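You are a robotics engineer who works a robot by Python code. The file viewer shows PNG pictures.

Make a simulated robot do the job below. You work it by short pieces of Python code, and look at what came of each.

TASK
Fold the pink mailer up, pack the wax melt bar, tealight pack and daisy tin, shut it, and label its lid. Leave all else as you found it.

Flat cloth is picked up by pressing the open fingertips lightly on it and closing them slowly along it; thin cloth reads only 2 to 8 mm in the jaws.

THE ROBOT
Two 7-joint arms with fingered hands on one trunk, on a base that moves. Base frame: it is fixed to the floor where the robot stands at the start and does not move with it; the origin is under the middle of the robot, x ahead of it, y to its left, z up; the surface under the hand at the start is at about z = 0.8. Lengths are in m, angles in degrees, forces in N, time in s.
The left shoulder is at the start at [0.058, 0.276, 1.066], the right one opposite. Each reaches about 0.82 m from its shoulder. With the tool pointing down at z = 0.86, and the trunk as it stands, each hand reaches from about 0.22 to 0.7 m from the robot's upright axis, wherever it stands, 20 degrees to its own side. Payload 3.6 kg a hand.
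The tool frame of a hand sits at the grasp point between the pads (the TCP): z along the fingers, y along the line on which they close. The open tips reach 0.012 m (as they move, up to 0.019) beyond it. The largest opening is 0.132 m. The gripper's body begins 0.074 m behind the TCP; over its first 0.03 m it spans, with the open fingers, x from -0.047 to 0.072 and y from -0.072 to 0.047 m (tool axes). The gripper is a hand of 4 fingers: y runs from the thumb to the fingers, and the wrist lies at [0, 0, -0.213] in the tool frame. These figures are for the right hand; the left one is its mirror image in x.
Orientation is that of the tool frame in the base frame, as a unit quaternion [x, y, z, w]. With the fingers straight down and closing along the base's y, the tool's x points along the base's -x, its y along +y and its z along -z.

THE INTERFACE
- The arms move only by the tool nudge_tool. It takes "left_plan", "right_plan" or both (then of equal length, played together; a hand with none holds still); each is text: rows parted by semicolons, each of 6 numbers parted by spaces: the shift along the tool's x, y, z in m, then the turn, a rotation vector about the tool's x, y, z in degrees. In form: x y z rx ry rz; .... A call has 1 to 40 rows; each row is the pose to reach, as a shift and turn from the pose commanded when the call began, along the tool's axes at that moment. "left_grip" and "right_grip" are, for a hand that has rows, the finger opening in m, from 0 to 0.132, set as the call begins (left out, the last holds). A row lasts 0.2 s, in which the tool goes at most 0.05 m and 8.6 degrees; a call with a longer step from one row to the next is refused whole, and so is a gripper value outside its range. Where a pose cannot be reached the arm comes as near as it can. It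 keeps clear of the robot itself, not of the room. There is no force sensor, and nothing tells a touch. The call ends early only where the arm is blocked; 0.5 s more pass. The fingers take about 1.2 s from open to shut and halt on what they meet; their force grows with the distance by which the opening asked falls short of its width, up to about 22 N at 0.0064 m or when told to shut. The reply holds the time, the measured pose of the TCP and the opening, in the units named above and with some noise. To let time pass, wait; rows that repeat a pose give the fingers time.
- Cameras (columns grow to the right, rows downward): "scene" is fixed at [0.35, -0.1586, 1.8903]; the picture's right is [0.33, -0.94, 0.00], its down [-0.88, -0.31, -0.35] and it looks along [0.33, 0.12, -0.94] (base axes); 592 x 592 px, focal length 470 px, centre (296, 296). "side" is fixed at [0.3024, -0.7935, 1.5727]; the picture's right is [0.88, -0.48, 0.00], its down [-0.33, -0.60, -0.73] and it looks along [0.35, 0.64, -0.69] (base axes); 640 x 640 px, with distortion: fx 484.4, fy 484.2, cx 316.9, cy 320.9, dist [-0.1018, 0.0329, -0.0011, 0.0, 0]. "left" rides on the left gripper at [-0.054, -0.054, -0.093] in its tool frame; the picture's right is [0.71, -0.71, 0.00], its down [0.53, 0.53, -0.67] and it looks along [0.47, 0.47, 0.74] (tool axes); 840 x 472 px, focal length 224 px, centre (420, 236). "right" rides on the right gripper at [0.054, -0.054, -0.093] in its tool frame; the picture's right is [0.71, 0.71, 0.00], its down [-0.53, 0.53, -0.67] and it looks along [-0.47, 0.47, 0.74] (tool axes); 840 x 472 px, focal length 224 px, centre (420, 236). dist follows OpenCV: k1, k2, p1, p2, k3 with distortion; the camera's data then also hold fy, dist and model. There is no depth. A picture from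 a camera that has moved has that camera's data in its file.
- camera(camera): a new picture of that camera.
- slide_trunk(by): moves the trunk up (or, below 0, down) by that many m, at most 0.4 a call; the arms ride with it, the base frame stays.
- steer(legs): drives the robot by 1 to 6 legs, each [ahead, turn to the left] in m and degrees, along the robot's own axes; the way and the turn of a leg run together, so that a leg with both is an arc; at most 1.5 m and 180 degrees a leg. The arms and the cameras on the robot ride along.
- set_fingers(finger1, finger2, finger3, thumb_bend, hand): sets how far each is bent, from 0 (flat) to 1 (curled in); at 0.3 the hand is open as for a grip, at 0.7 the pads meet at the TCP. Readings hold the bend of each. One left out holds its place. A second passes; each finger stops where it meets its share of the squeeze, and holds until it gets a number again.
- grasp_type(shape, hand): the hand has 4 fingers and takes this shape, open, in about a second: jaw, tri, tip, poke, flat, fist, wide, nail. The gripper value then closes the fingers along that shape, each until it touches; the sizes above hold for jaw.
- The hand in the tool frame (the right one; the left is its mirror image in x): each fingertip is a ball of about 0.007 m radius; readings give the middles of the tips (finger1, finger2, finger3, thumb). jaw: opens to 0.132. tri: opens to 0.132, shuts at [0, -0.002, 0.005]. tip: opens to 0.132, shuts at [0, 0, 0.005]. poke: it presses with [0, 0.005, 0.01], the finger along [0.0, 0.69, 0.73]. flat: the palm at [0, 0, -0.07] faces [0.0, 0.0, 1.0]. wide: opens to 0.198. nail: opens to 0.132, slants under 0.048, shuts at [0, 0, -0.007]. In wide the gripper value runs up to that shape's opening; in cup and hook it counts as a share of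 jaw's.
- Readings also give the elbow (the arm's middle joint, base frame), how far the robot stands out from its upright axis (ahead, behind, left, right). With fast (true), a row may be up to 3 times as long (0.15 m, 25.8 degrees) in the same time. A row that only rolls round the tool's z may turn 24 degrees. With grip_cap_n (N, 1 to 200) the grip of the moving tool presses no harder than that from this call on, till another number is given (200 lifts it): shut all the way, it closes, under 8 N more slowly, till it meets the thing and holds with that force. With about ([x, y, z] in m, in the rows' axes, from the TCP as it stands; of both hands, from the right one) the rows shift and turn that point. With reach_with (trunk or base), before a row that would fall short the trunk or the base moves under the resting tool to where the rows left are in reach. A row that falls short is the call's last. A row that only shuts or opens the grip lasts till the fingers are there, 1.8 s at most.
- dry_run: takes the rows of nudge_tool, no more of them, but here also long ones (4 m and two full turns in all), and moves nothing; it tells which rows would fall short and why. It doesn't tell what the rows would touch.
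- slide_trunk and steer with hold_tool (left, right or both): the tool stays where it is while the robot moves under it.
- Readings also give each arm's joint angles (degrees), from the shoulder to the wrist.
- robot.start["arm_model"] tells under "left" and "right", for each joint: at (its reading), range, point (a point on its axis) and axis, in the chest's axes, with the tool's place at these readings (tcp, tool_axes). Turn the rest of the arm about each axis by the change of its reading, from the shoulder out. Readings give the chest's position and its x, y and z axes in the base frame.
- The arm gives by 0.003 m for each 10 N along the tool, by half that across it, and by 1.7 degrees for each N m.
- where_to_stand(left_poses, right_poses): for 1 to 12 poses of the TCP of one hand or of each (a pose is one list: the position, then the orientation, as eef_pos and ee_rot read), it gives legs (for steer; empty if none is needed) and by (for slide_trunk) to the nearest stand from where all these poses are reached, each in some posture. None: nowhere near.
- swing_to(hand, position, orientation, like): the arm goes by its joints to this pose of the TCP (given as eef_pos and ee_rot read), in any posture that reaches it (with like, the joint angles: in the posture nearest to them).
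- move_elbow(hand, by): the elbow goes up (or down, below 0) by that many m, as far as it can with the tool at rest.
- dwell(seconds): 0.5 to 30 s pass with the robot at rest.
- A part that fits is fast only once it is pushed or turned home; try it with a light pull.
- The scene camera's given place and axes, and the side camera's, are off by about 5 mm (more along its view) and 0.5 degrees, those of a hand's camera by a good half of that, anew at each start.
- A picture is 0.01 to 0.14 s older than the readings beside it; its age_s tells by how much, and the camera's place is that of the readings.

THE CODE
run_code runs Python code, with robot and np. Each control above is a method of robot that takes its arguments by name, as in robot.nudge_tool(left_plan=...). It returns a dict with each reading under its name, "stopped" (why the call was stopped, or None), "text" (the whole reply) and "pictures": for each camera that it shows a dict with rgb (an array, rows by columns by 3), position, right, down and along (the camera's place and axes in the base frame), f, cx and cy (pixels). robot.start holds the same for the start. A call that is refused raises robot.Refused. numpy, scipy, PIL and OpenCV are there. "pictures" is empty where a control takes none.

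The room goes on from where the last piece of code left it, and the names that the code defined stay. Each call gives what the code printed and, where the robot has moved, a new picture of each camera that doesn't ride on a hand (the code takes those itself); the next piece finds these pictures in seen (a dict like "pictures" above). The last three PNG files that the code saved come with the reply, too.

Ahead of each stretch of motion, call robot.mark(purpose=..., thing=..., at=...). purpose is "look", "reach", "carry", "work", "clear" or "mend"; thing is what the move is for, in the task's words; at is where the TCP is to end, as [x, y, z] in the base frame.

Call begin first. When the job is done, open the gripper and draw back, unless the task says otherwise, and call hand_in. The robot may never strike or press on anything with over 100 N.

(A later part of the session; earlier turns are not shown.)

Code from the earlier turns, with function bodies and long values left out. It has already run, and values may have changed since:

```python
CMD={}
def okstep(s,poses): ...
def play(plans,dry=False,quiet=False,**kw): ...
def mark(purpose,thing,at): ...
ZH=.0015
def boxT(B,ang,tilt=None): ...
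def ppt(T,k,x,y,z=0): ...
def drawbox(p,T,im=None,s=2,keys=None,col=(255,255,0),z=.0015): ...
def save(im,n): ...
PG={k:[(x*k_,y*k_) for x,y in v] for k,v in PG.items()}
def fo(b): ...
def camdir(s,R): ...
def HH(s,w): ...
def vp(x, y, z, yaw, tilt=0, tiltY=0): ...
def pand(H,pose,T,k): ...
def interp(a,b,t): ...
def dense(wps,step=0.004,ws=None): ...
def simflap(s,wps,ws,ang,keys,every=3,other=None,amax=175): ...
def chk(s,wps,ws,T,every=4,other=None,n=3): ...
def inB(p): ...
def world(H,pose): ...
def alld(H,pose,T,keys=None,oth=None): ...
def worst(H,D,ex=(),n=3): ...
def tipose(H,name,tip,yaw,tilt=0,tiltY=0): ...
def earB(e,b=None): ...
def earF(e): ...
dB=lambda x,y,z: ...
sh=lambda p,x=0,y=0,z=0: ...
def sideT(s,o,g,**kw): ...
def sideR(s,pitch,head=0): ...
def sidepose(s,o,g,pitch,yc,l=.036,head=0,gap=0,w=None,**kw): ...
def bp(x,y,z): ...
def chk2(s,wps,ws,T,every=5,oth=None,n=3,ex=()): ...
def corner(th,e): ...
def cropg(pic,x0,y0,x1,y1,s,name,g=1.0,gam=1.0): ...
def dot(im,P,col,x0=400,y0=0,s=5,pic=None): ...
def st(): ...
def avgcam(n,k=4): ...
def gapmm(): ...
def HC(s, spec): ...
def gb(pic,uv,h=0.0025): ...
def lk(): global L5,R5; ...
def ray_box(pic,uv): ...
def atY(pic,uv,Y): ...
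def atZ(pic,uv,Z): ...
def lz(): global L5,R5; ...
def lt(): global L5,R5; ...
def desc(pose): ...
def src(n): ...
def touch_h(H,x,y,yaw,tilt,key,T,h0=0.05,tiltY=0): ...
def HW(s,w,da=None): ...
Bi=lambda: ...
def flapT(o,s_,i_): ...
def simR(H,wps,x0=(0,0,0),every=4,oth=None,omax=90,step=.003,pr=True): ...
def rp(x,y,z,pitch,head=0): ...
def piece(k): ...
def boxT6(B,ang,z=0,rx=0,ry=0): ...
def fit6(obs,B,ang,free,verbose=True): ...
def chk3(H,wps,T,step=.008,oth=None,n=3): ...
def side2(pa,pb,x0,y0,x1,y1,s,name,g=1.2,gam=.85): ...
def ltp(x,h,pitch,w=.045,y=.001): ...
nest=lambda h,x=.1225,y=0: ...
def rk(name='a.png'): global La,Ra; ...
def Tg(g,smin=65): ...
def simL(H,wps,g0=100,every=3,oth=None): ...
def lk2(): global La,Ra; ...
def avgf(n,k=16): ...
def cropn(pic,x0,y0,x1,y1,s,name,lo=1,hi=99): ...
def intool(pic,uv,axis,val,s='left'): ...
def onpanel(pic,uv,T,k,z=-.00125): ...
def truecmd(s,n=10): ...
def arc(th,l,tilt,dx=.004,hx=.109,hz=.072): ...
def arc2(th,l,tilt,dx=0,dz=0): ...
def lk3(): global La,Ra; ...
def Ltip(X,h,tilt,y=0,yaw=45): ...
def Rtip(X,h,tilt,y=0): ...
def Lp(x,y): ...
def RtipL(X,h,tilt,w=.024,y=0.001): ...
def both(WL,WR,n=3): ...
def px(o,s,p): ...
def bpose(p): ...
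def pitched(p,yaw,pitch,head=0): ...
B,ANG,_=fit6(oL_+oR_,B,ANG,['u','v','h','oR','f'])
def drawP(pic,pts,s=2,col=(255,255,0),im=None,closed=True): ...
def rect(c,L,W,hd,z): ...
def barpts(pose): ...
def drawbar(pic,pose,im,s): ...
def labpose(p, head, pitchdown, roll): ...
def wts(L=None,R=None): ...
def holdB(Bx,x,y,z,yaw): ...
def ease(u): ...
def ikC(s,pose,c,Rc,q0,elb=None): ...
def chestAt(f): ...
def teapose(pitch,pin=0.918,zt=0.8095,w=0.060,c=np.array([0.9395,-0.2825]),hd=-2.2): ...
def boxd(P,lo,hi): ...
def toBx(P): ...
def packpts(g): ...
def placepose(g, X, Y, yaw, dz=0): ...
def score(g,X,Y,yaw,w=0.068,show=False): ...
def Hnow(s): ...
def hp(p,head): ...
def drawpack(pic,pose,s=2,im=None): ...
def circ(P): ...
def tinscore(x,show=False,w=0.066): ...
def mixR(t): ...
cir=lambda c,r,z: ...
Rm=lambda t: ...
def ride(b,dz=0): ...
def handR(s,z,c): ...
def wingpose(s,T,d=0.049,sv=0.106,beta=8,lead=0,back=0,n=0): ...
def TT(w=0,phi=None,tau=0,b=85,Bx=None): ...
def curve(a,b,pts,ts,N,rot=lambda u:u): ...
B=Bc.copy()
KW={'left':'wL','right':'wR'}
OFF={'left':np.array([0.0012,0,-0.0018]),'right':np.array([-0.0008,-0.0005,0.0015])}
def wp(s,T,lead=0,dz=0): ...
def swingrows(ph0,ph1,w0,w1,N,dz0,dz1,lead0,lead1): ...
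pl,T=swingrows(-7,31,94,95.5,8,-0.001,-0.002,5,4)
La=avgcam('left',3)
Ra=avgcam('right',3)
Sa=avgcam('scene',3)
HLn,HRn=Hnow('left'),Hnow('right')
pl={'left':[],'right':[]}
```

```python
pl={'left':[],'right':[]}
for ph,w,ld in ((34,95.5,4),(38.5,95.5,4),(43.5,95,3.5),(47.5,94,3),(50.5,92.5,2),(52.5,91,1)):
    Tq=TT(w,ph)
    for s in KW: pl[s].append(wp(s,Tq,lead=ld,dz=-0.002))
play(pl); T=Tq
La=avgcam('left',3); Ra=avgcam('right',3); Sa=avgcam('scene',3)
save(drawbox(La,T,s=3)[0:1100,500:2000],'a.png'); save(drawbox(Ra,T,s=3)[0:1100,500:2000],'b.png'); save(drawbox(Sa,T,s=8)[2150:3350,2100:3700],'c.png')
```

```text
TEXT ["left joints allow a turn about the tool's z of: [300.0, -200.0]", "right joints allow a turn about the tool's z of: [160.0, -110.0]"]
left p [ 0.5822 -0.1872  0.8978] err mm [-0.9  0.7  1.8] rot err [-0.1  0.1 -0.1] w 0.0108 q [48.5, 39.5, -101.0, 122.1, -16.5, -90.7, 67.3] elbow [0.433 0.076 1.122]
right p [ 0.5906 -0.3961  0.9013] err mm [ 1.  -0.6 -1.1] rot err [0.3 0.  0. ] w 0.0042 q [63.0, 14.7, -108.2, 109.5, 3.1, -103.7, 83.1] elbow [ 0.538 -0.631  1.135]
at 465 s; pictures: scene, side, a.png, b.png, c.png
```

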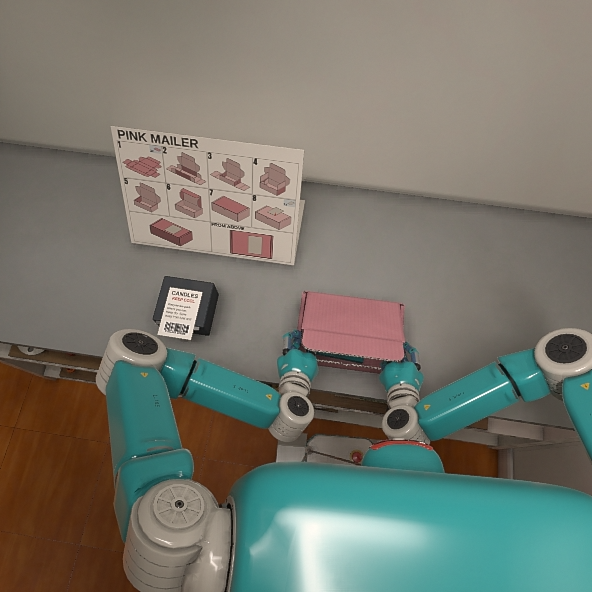

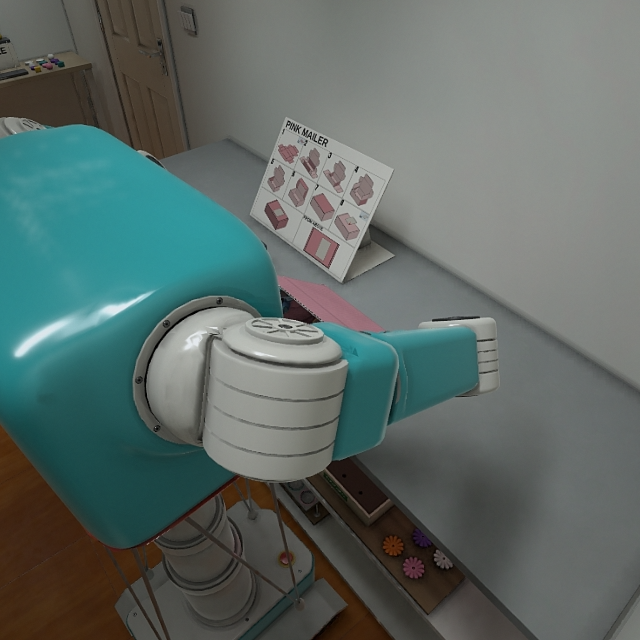

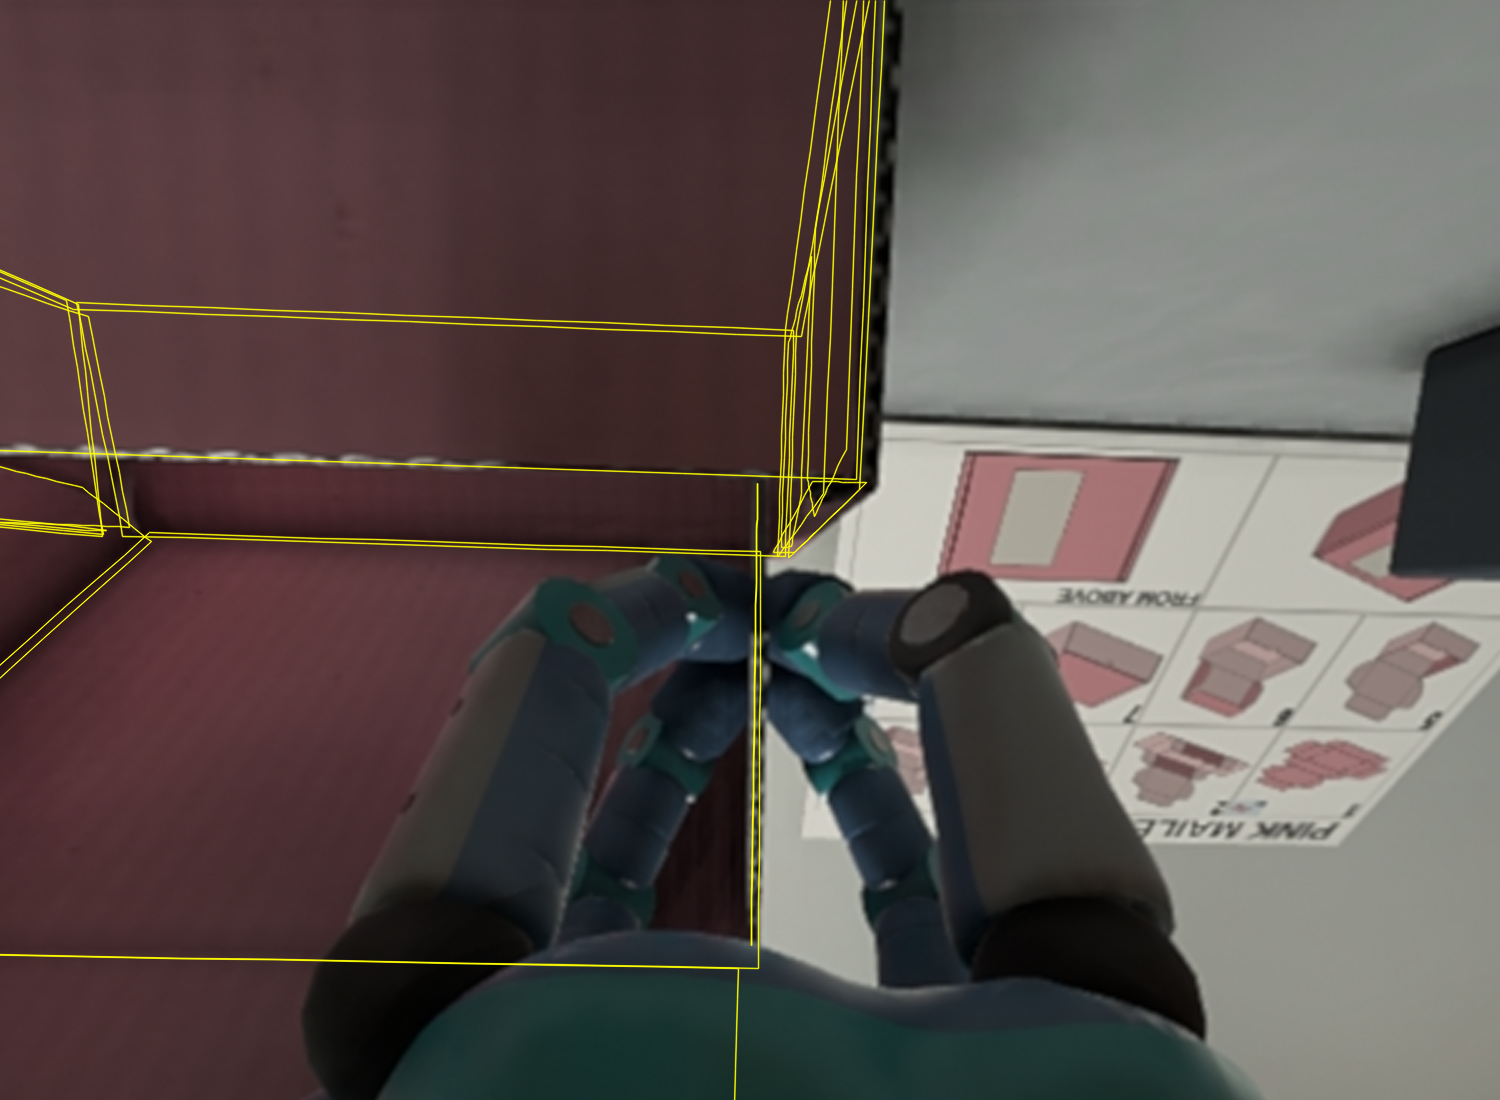

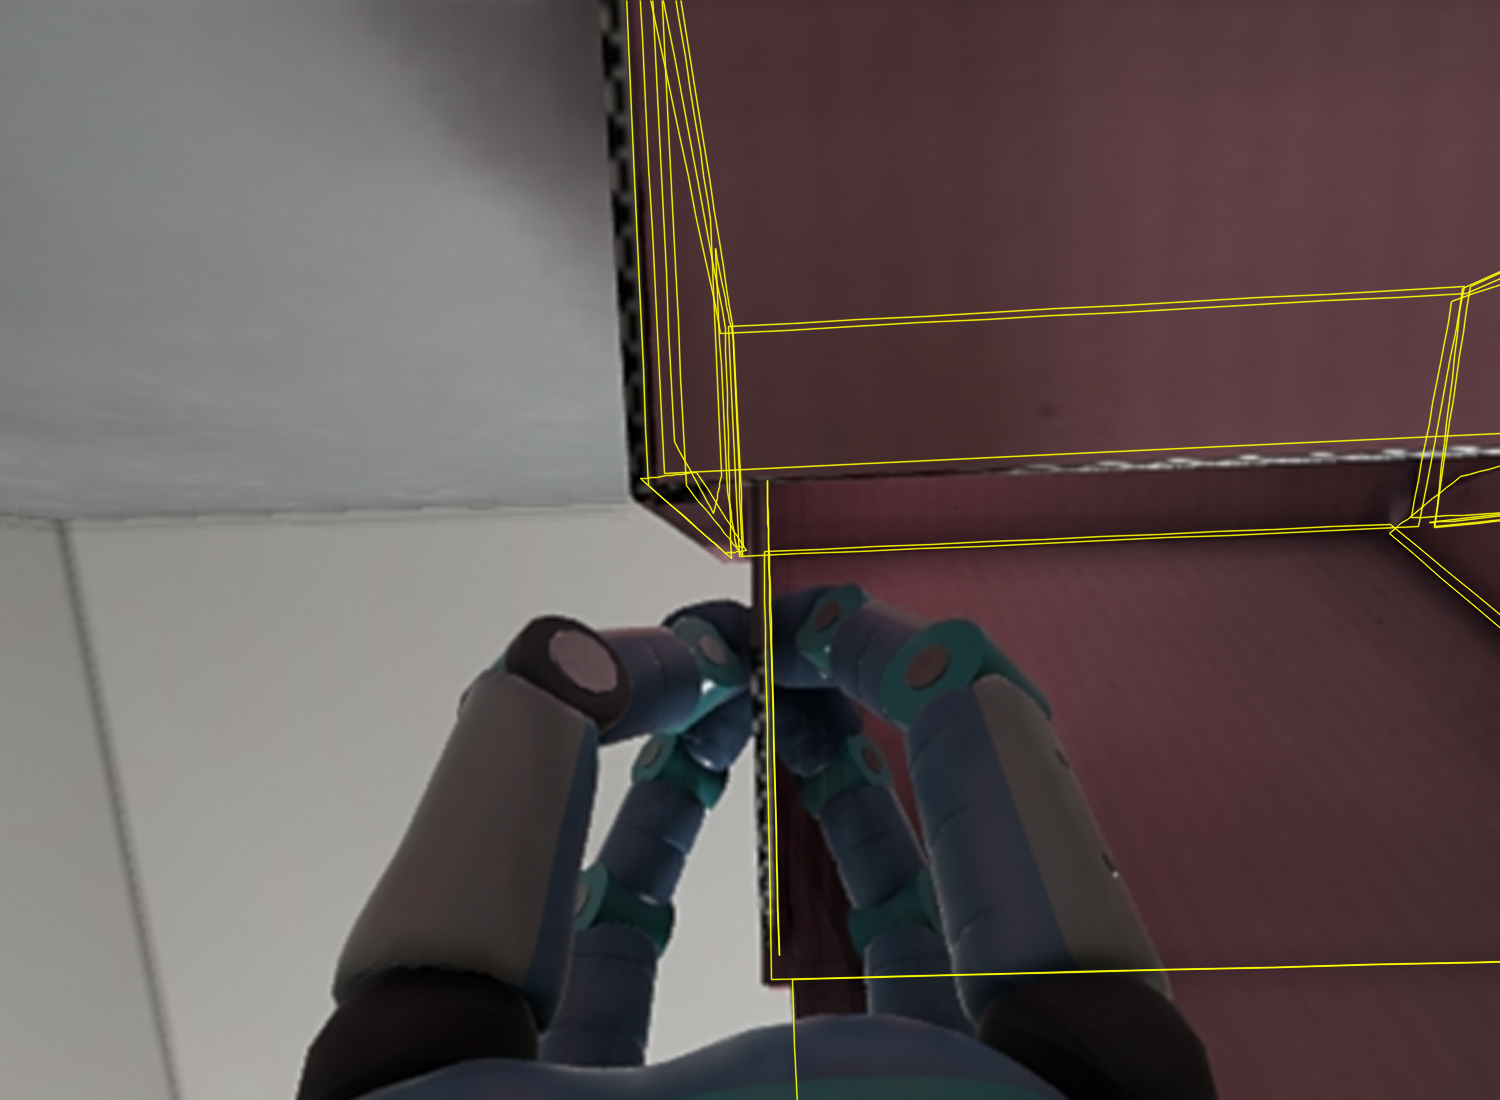

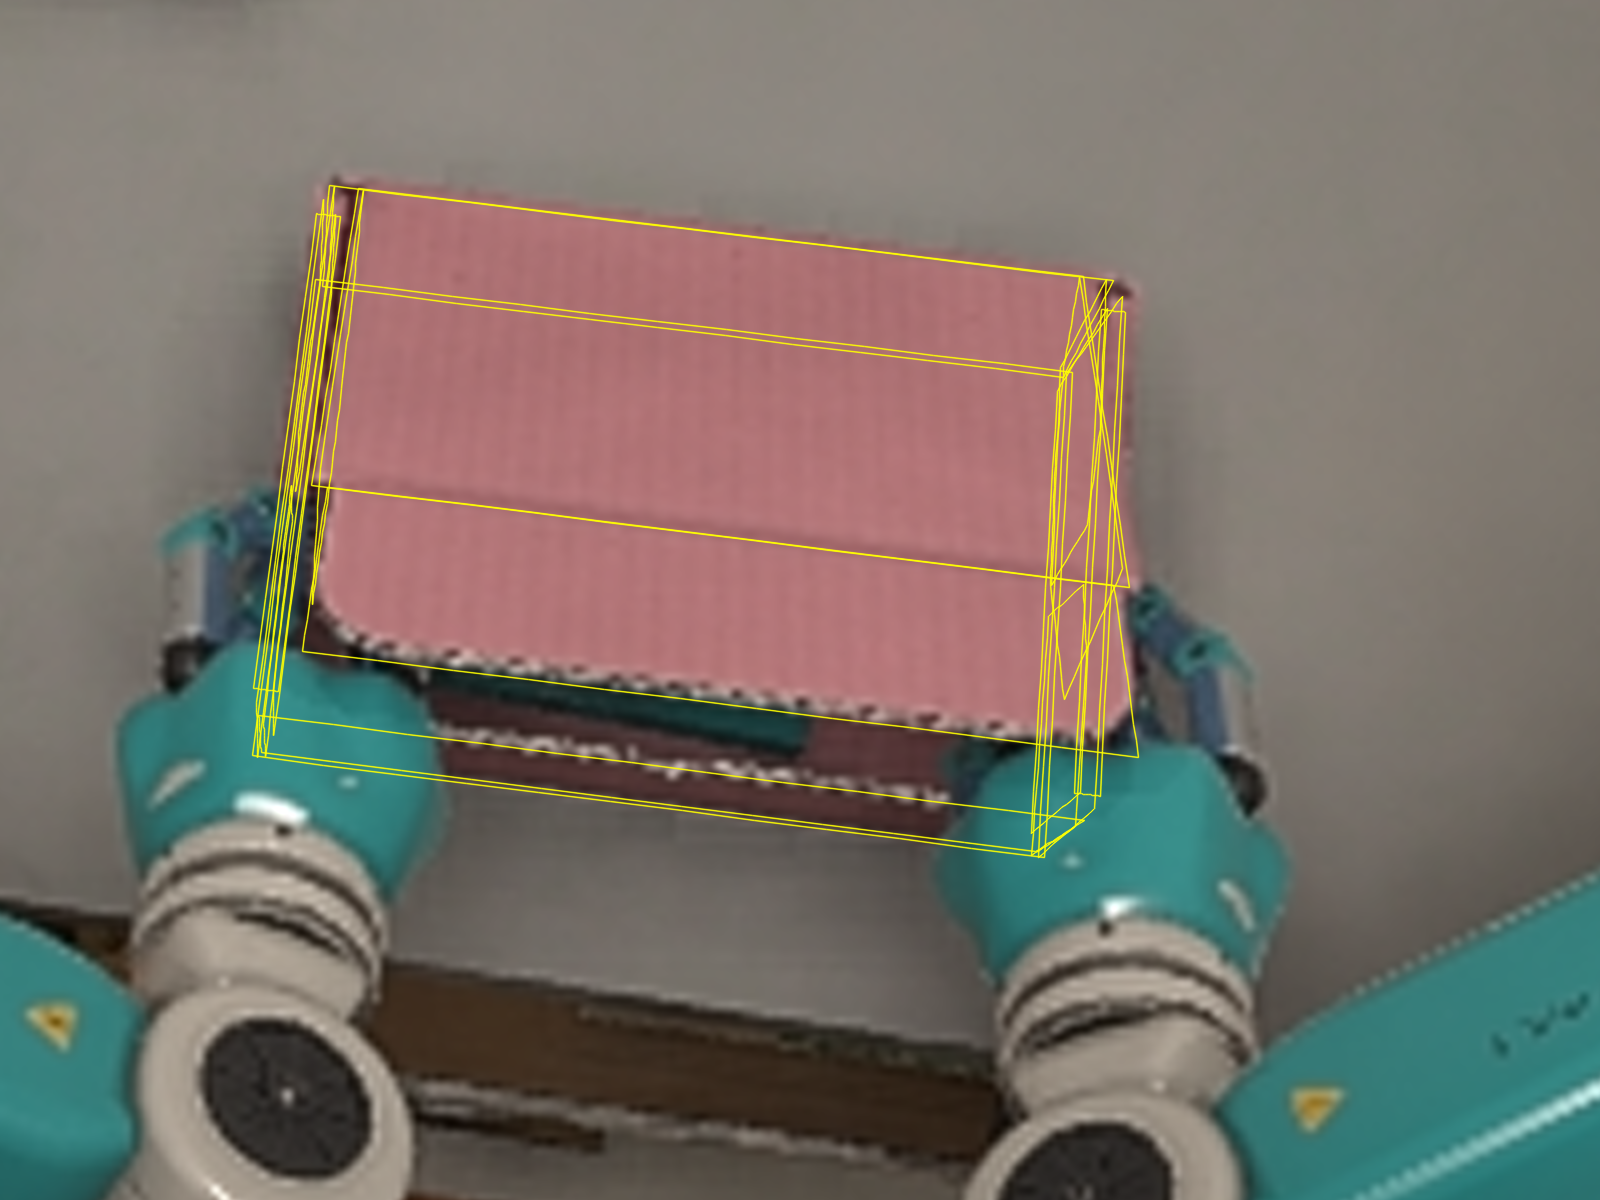

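```python
mark('clear','pink mailer',CMD['left'][0]-0.04*CMD['left'][1][:,2])
play({'left':[CMD['left']],'right':[CMD['right']]},left_grip=0.03,right_grip=0.028)
La=avgcam('left',3); Ra=avgcam('right',3); Sa=avgcam('scene',3)
cropg(La,300,100,560,340,5,'a.png',1.8,.75); cropg(Ra,280,100,540,350,5,'b.png',1.8,.75); save(drawbox(Sa,T,s=8)[2150:3350,2100:3700],'c.png')
```

```text
TEXT ["left joints allow a turn about the tool's z of: [300.0, -200.0]", "right joints allow a turn about the tool's z of: [160.0, -110.0]"]
left p [ 0.5841 -0.1888  0.8988] err mm [ 0.9 -0.9  2.8] rot err [-0.2  0.2 -0. ] w 0.0307 q [48.6, 39.3, -100.8, 122.1, -16.3, -90.6, 67.1] elbow [0.433 0.076 1.122]
right p [ 0.5901 -0.395   0.9002] err mm [ 0.5  0.5 -2.2] rot err [ 0.2  0.3 -0.1] w 0.0284 q [63.1, 14.7, -108.1, 109.3, 3.3, -103.5, 82.9] elbow [ 0.538 -0.631  1.135]
at 467 s; pictures: scene, side, a.png, b.png, c.png
```

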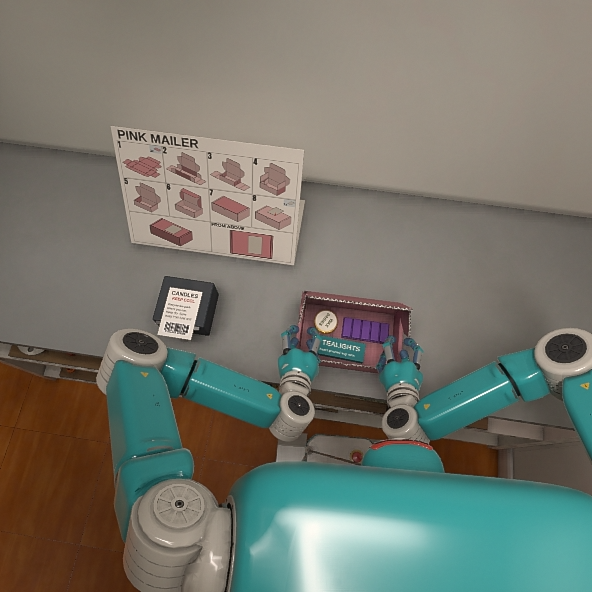

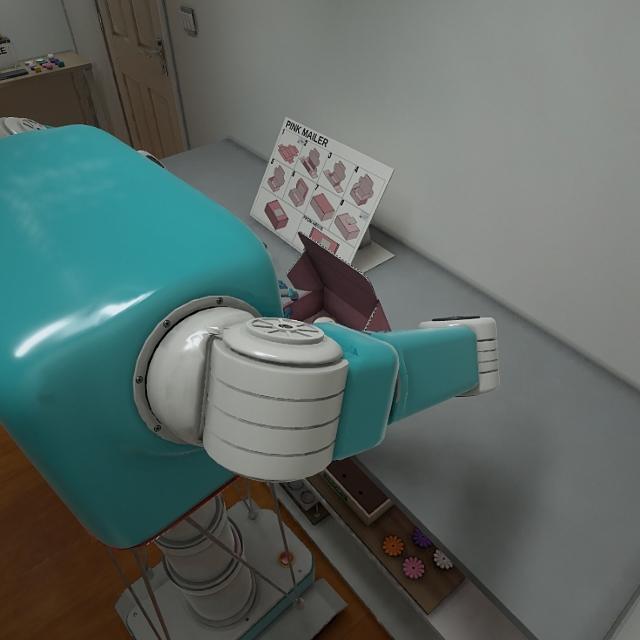

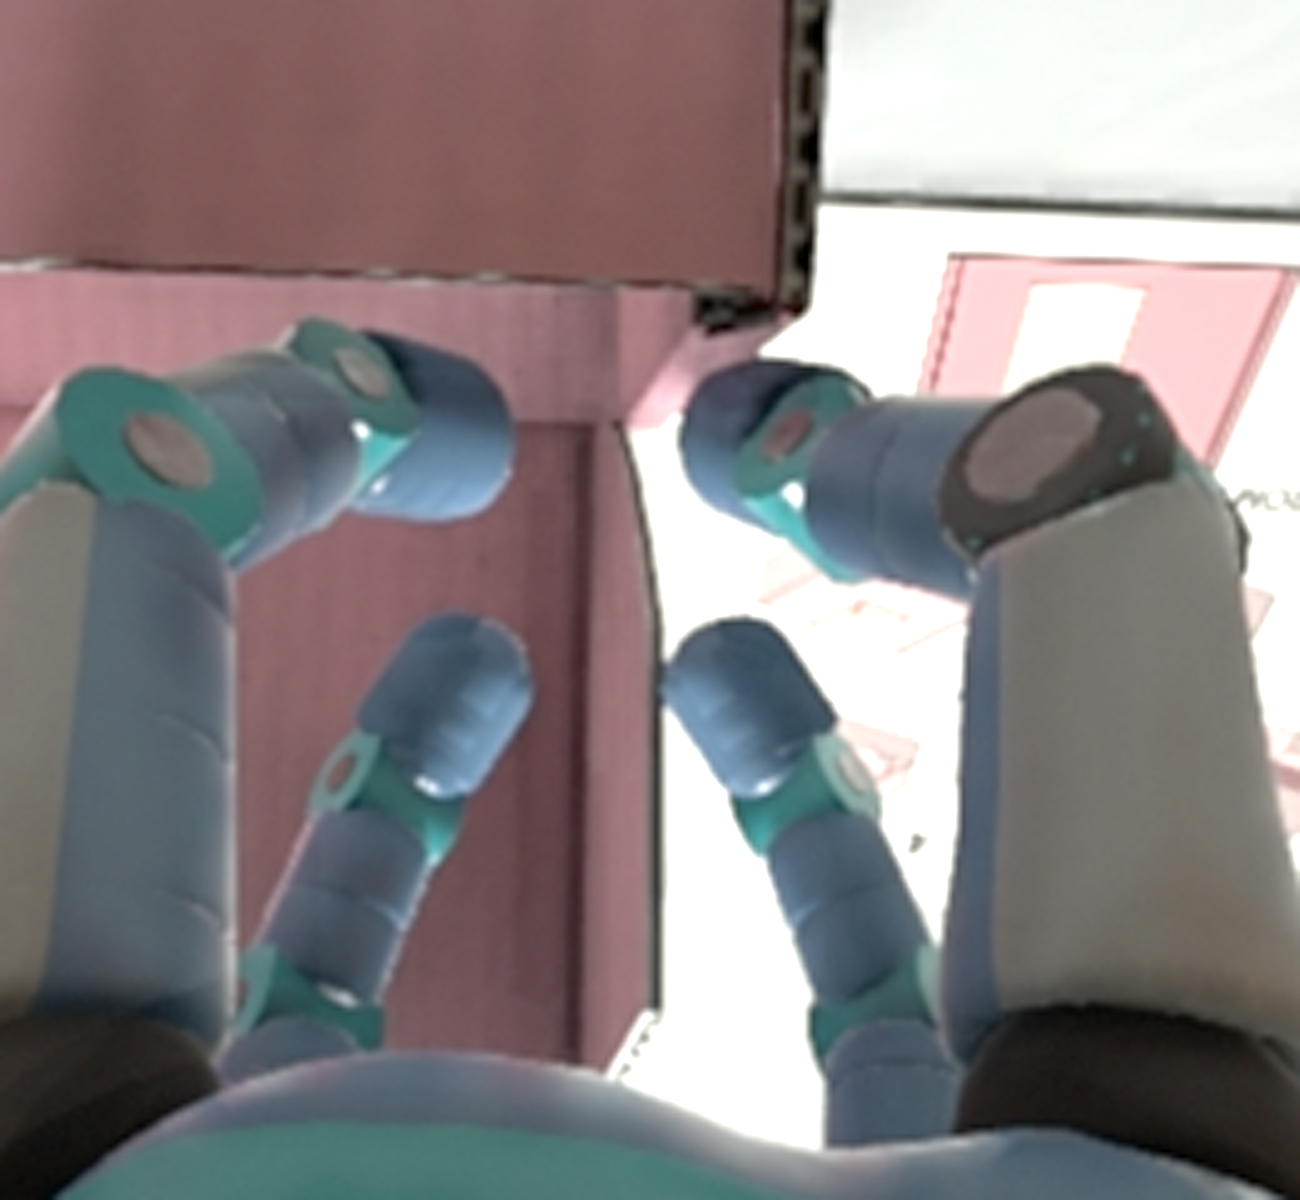

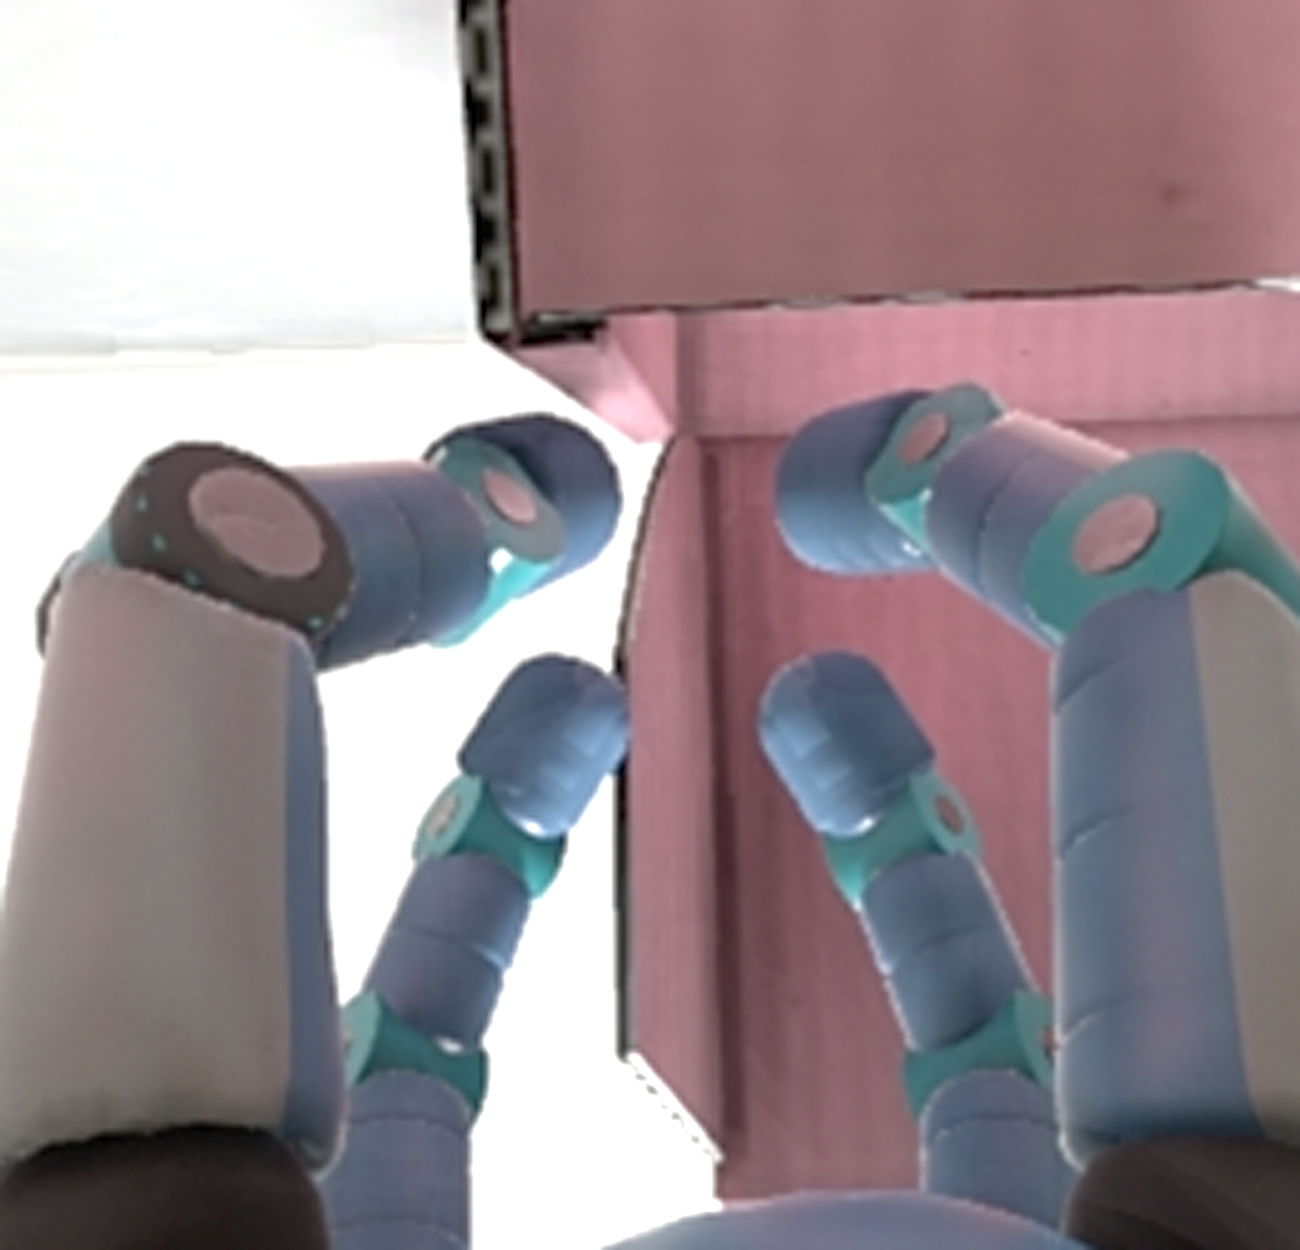

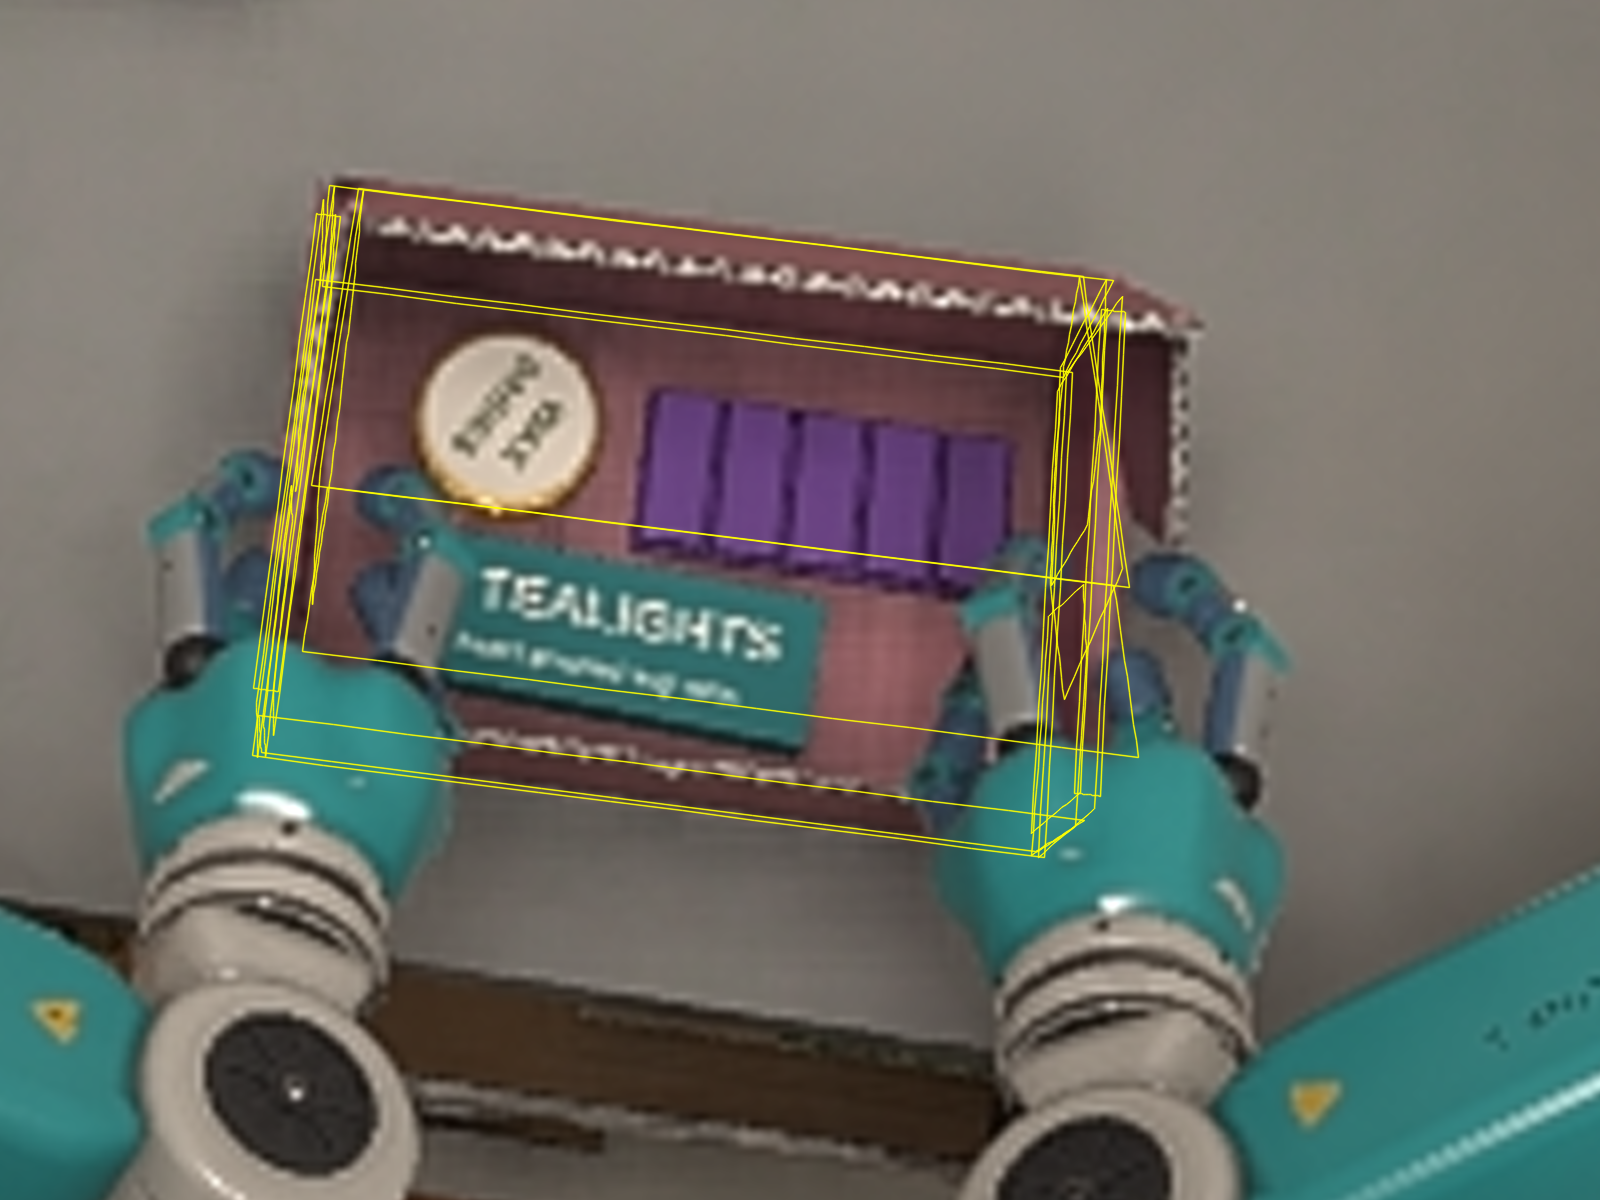

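```python
La=avgcam('left',5); Ra=avgcam('right',5); Sa=avgcam('scene',5); Da=avgcam('side',5)
Tq=TT(80,20)
save(drawbox(Da,Tq,s=10,keys=['lid','tuck','wL','wR','b'])[2200:3500,2700:4100],'a.png')
oL=(300-.4,100-.4); oR=(280-.4,100-.4)
cropg(Da,270,220,410,350,10,'b.png',1.5,.85); cropg(Sa,285,280,425,385,10,'c.png',1.3,.9)
```

```text
at 467 s; pictures: a.png, b.png, c.png
```

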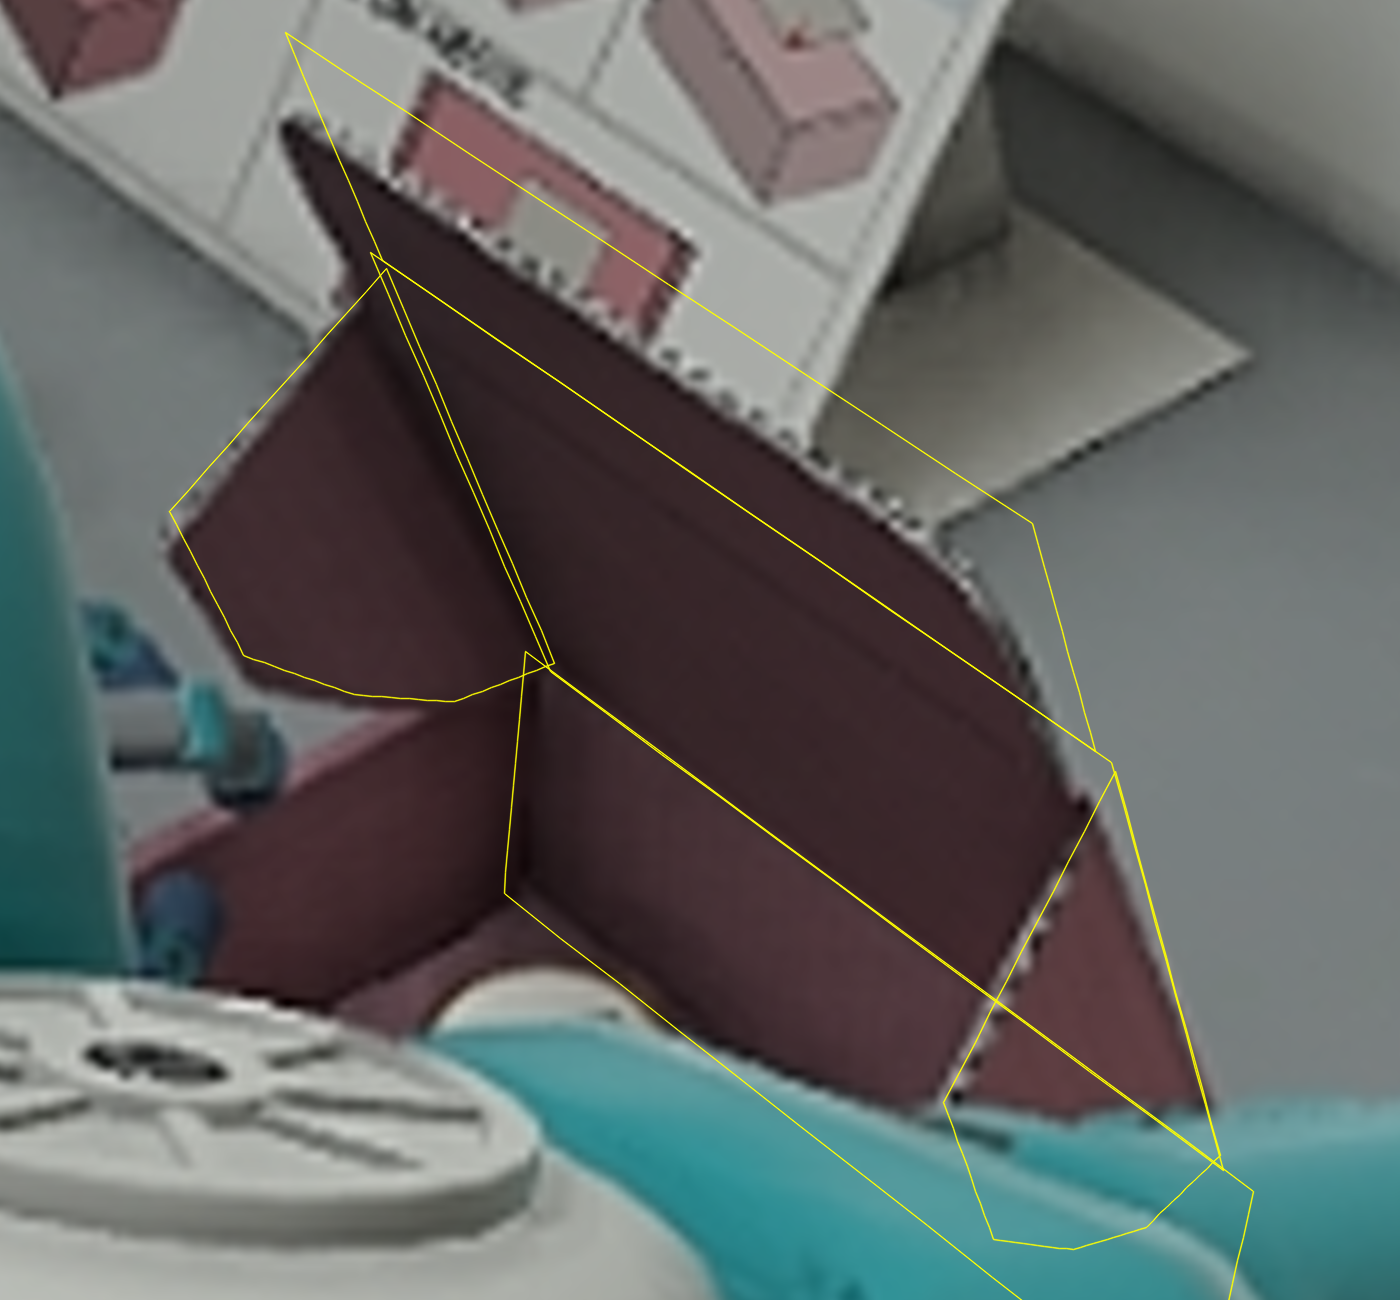

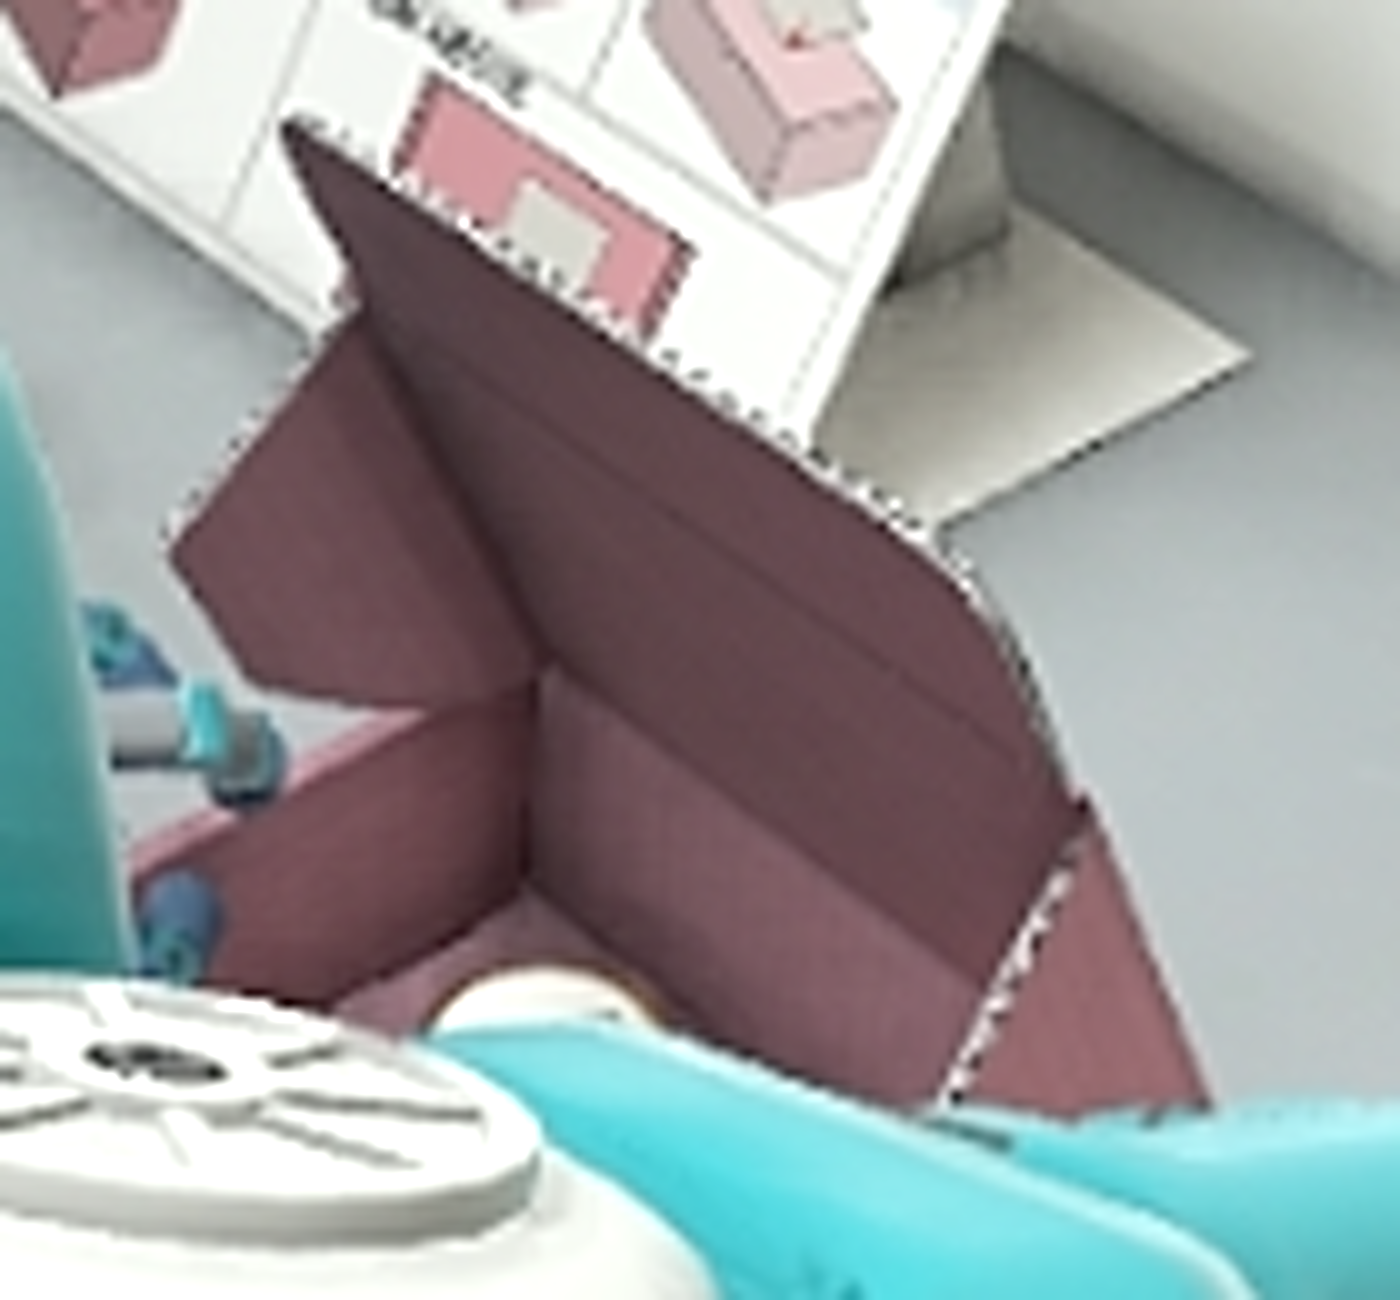

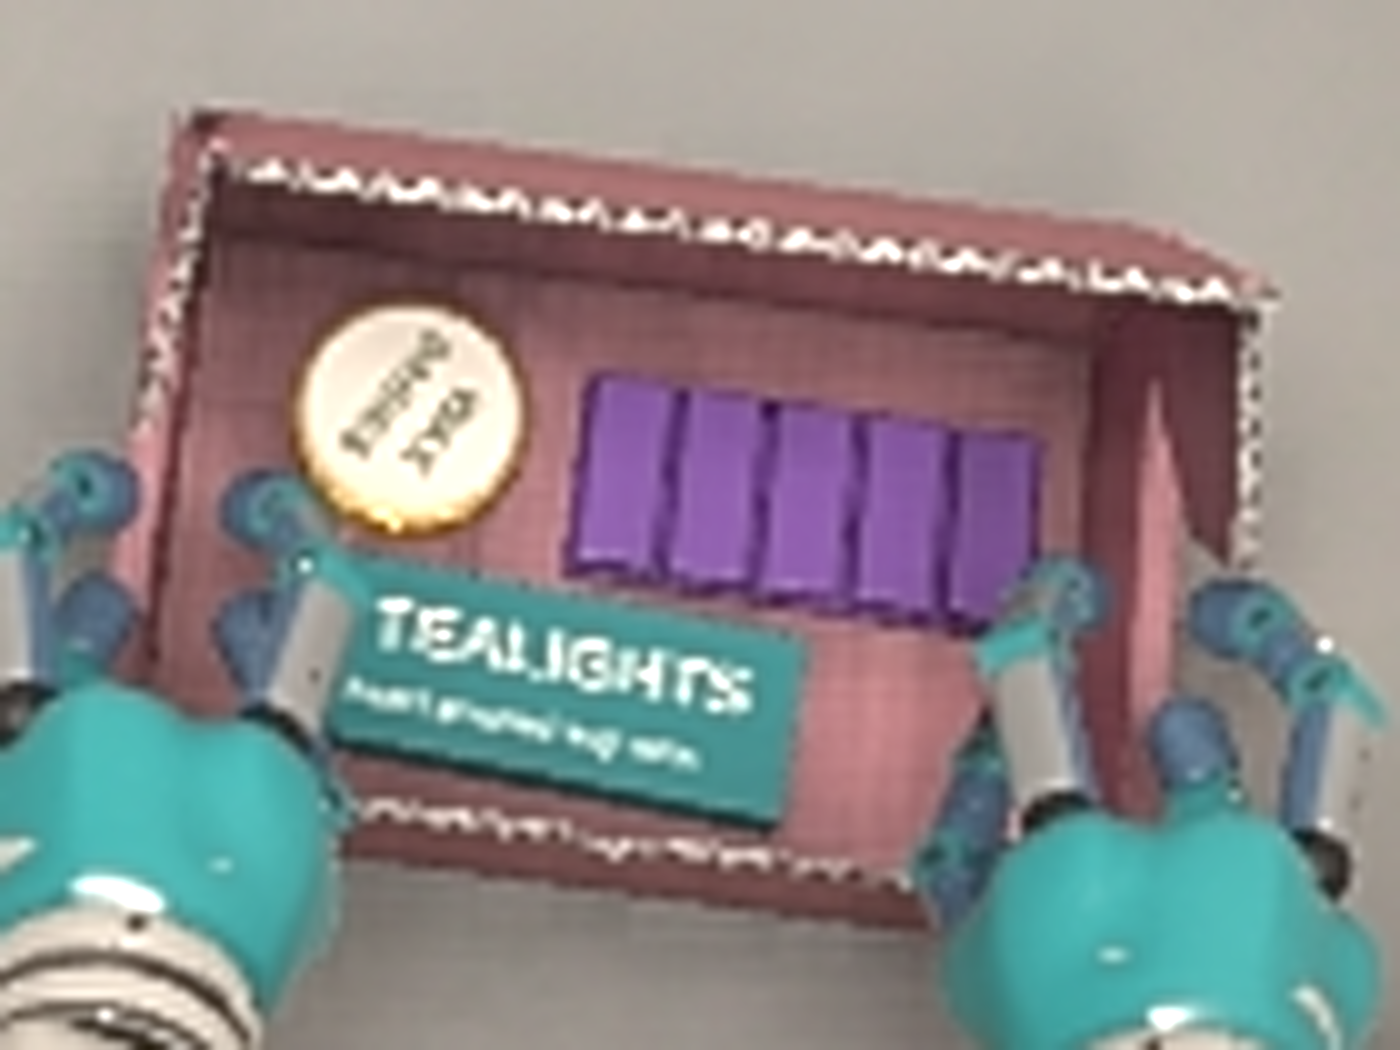

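```python
oD=(270-.45,220-.45); oS=(285-.45,280-.45)
obs=[(Da,'wL',(-.166488,.260633),px(oD,10,(168,545))),(Da,'wL',(-.166488,.210092),px(oD,10,(252,685))),(Da,'wR',(.166488,.260633),px(oD,10,(945,1110)),.5),(Da,'lid',(.104,.28987),px(oD,10,(1082,795))),(Da,'lid',(-.104,.28987),px(oD,10,(340,290))),
(La,'wL',(-.166488,.260633),px(oL,5,(655,1010))),(La,'wL',(-.166488,.210092),px(oL,5,(660,630)),.5),(Ra,'wR',(.166488,.260633),px(oR,5,(625,1055))),(Ra,'wR',(.166488,.210092),px(oR,5,(622,670)),.5),(Ra,'wR',(.104055,.284417),px(oR,5,(718,1158))),
(Sa,'wL',(-.166488,.260633),px(oS,10,(145,420))),(Sa,'wR',(.166488,.260633),px(oS,10,(1243,575))),(Sa,'base',(-.1068,.0727,.0013),px(oS,10,(205,232)),.5),(Sa,'base',(.1068,.0727,.0013),px(oS,10,(1085,342)),.5),(Sa,'b',(-.1125,.1447),px(oS,10,(195,112)))]
B2,A2,_=fit6(obs,B,{**ANG,'lid':31,'wL':80,'wR':80,'tuck':0},['u','v','h','lid','wL','wR'])
T=boxT(B2,A2); Bs_=B.copy(); B=B2
for k,sg in(('wL',-1),('wR',1)): print(k,[inB(ppt(T,k,sg*x,y,-ZH)).round(4) for x,y in PG['wR'][:4]])
B=Bs_
cropg(La,400,150,460,230,16,'a.png',1.8,.8); cropg(Ra,380,150,440,230,16,'b.png',1.8,.8)
```

```text
{'u': 624.3, 'v': -291.2, 'h': 0.9, 'lid': 28.7, 'wL': 83.0, 'wR': 79.6} res [-0.8  0.9 -0.5 -0.6 -1.1  3.4  0.9  0.   2.6 -2.6 -0.8 -0.  -0.7  0.7  0.1 -1.3 -0.  -0.7  1.1  0.7 -1.   2.   0.2 -0.6  0.5  0.9  0.3  1.3 -0.1 -1.3]
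wL [array([-0.1055,  0.0791,  0.0748]), array([-0.1086,  0.053 ,  0.0731]), array([-0.111 ,  0.0262,  0.0851]), array([-0.1132, -0.0028,  0.107 ])]
wR [array([0.1055, 0.0791, 0.0748]), array([0.11  , 0.0533, 0.0732]), array([0.1136, 0.0266, 0.0853]), array([ 0.1169, -0.0022,  0.1073])]
at 467 s; pictures: a.png, b.png
```

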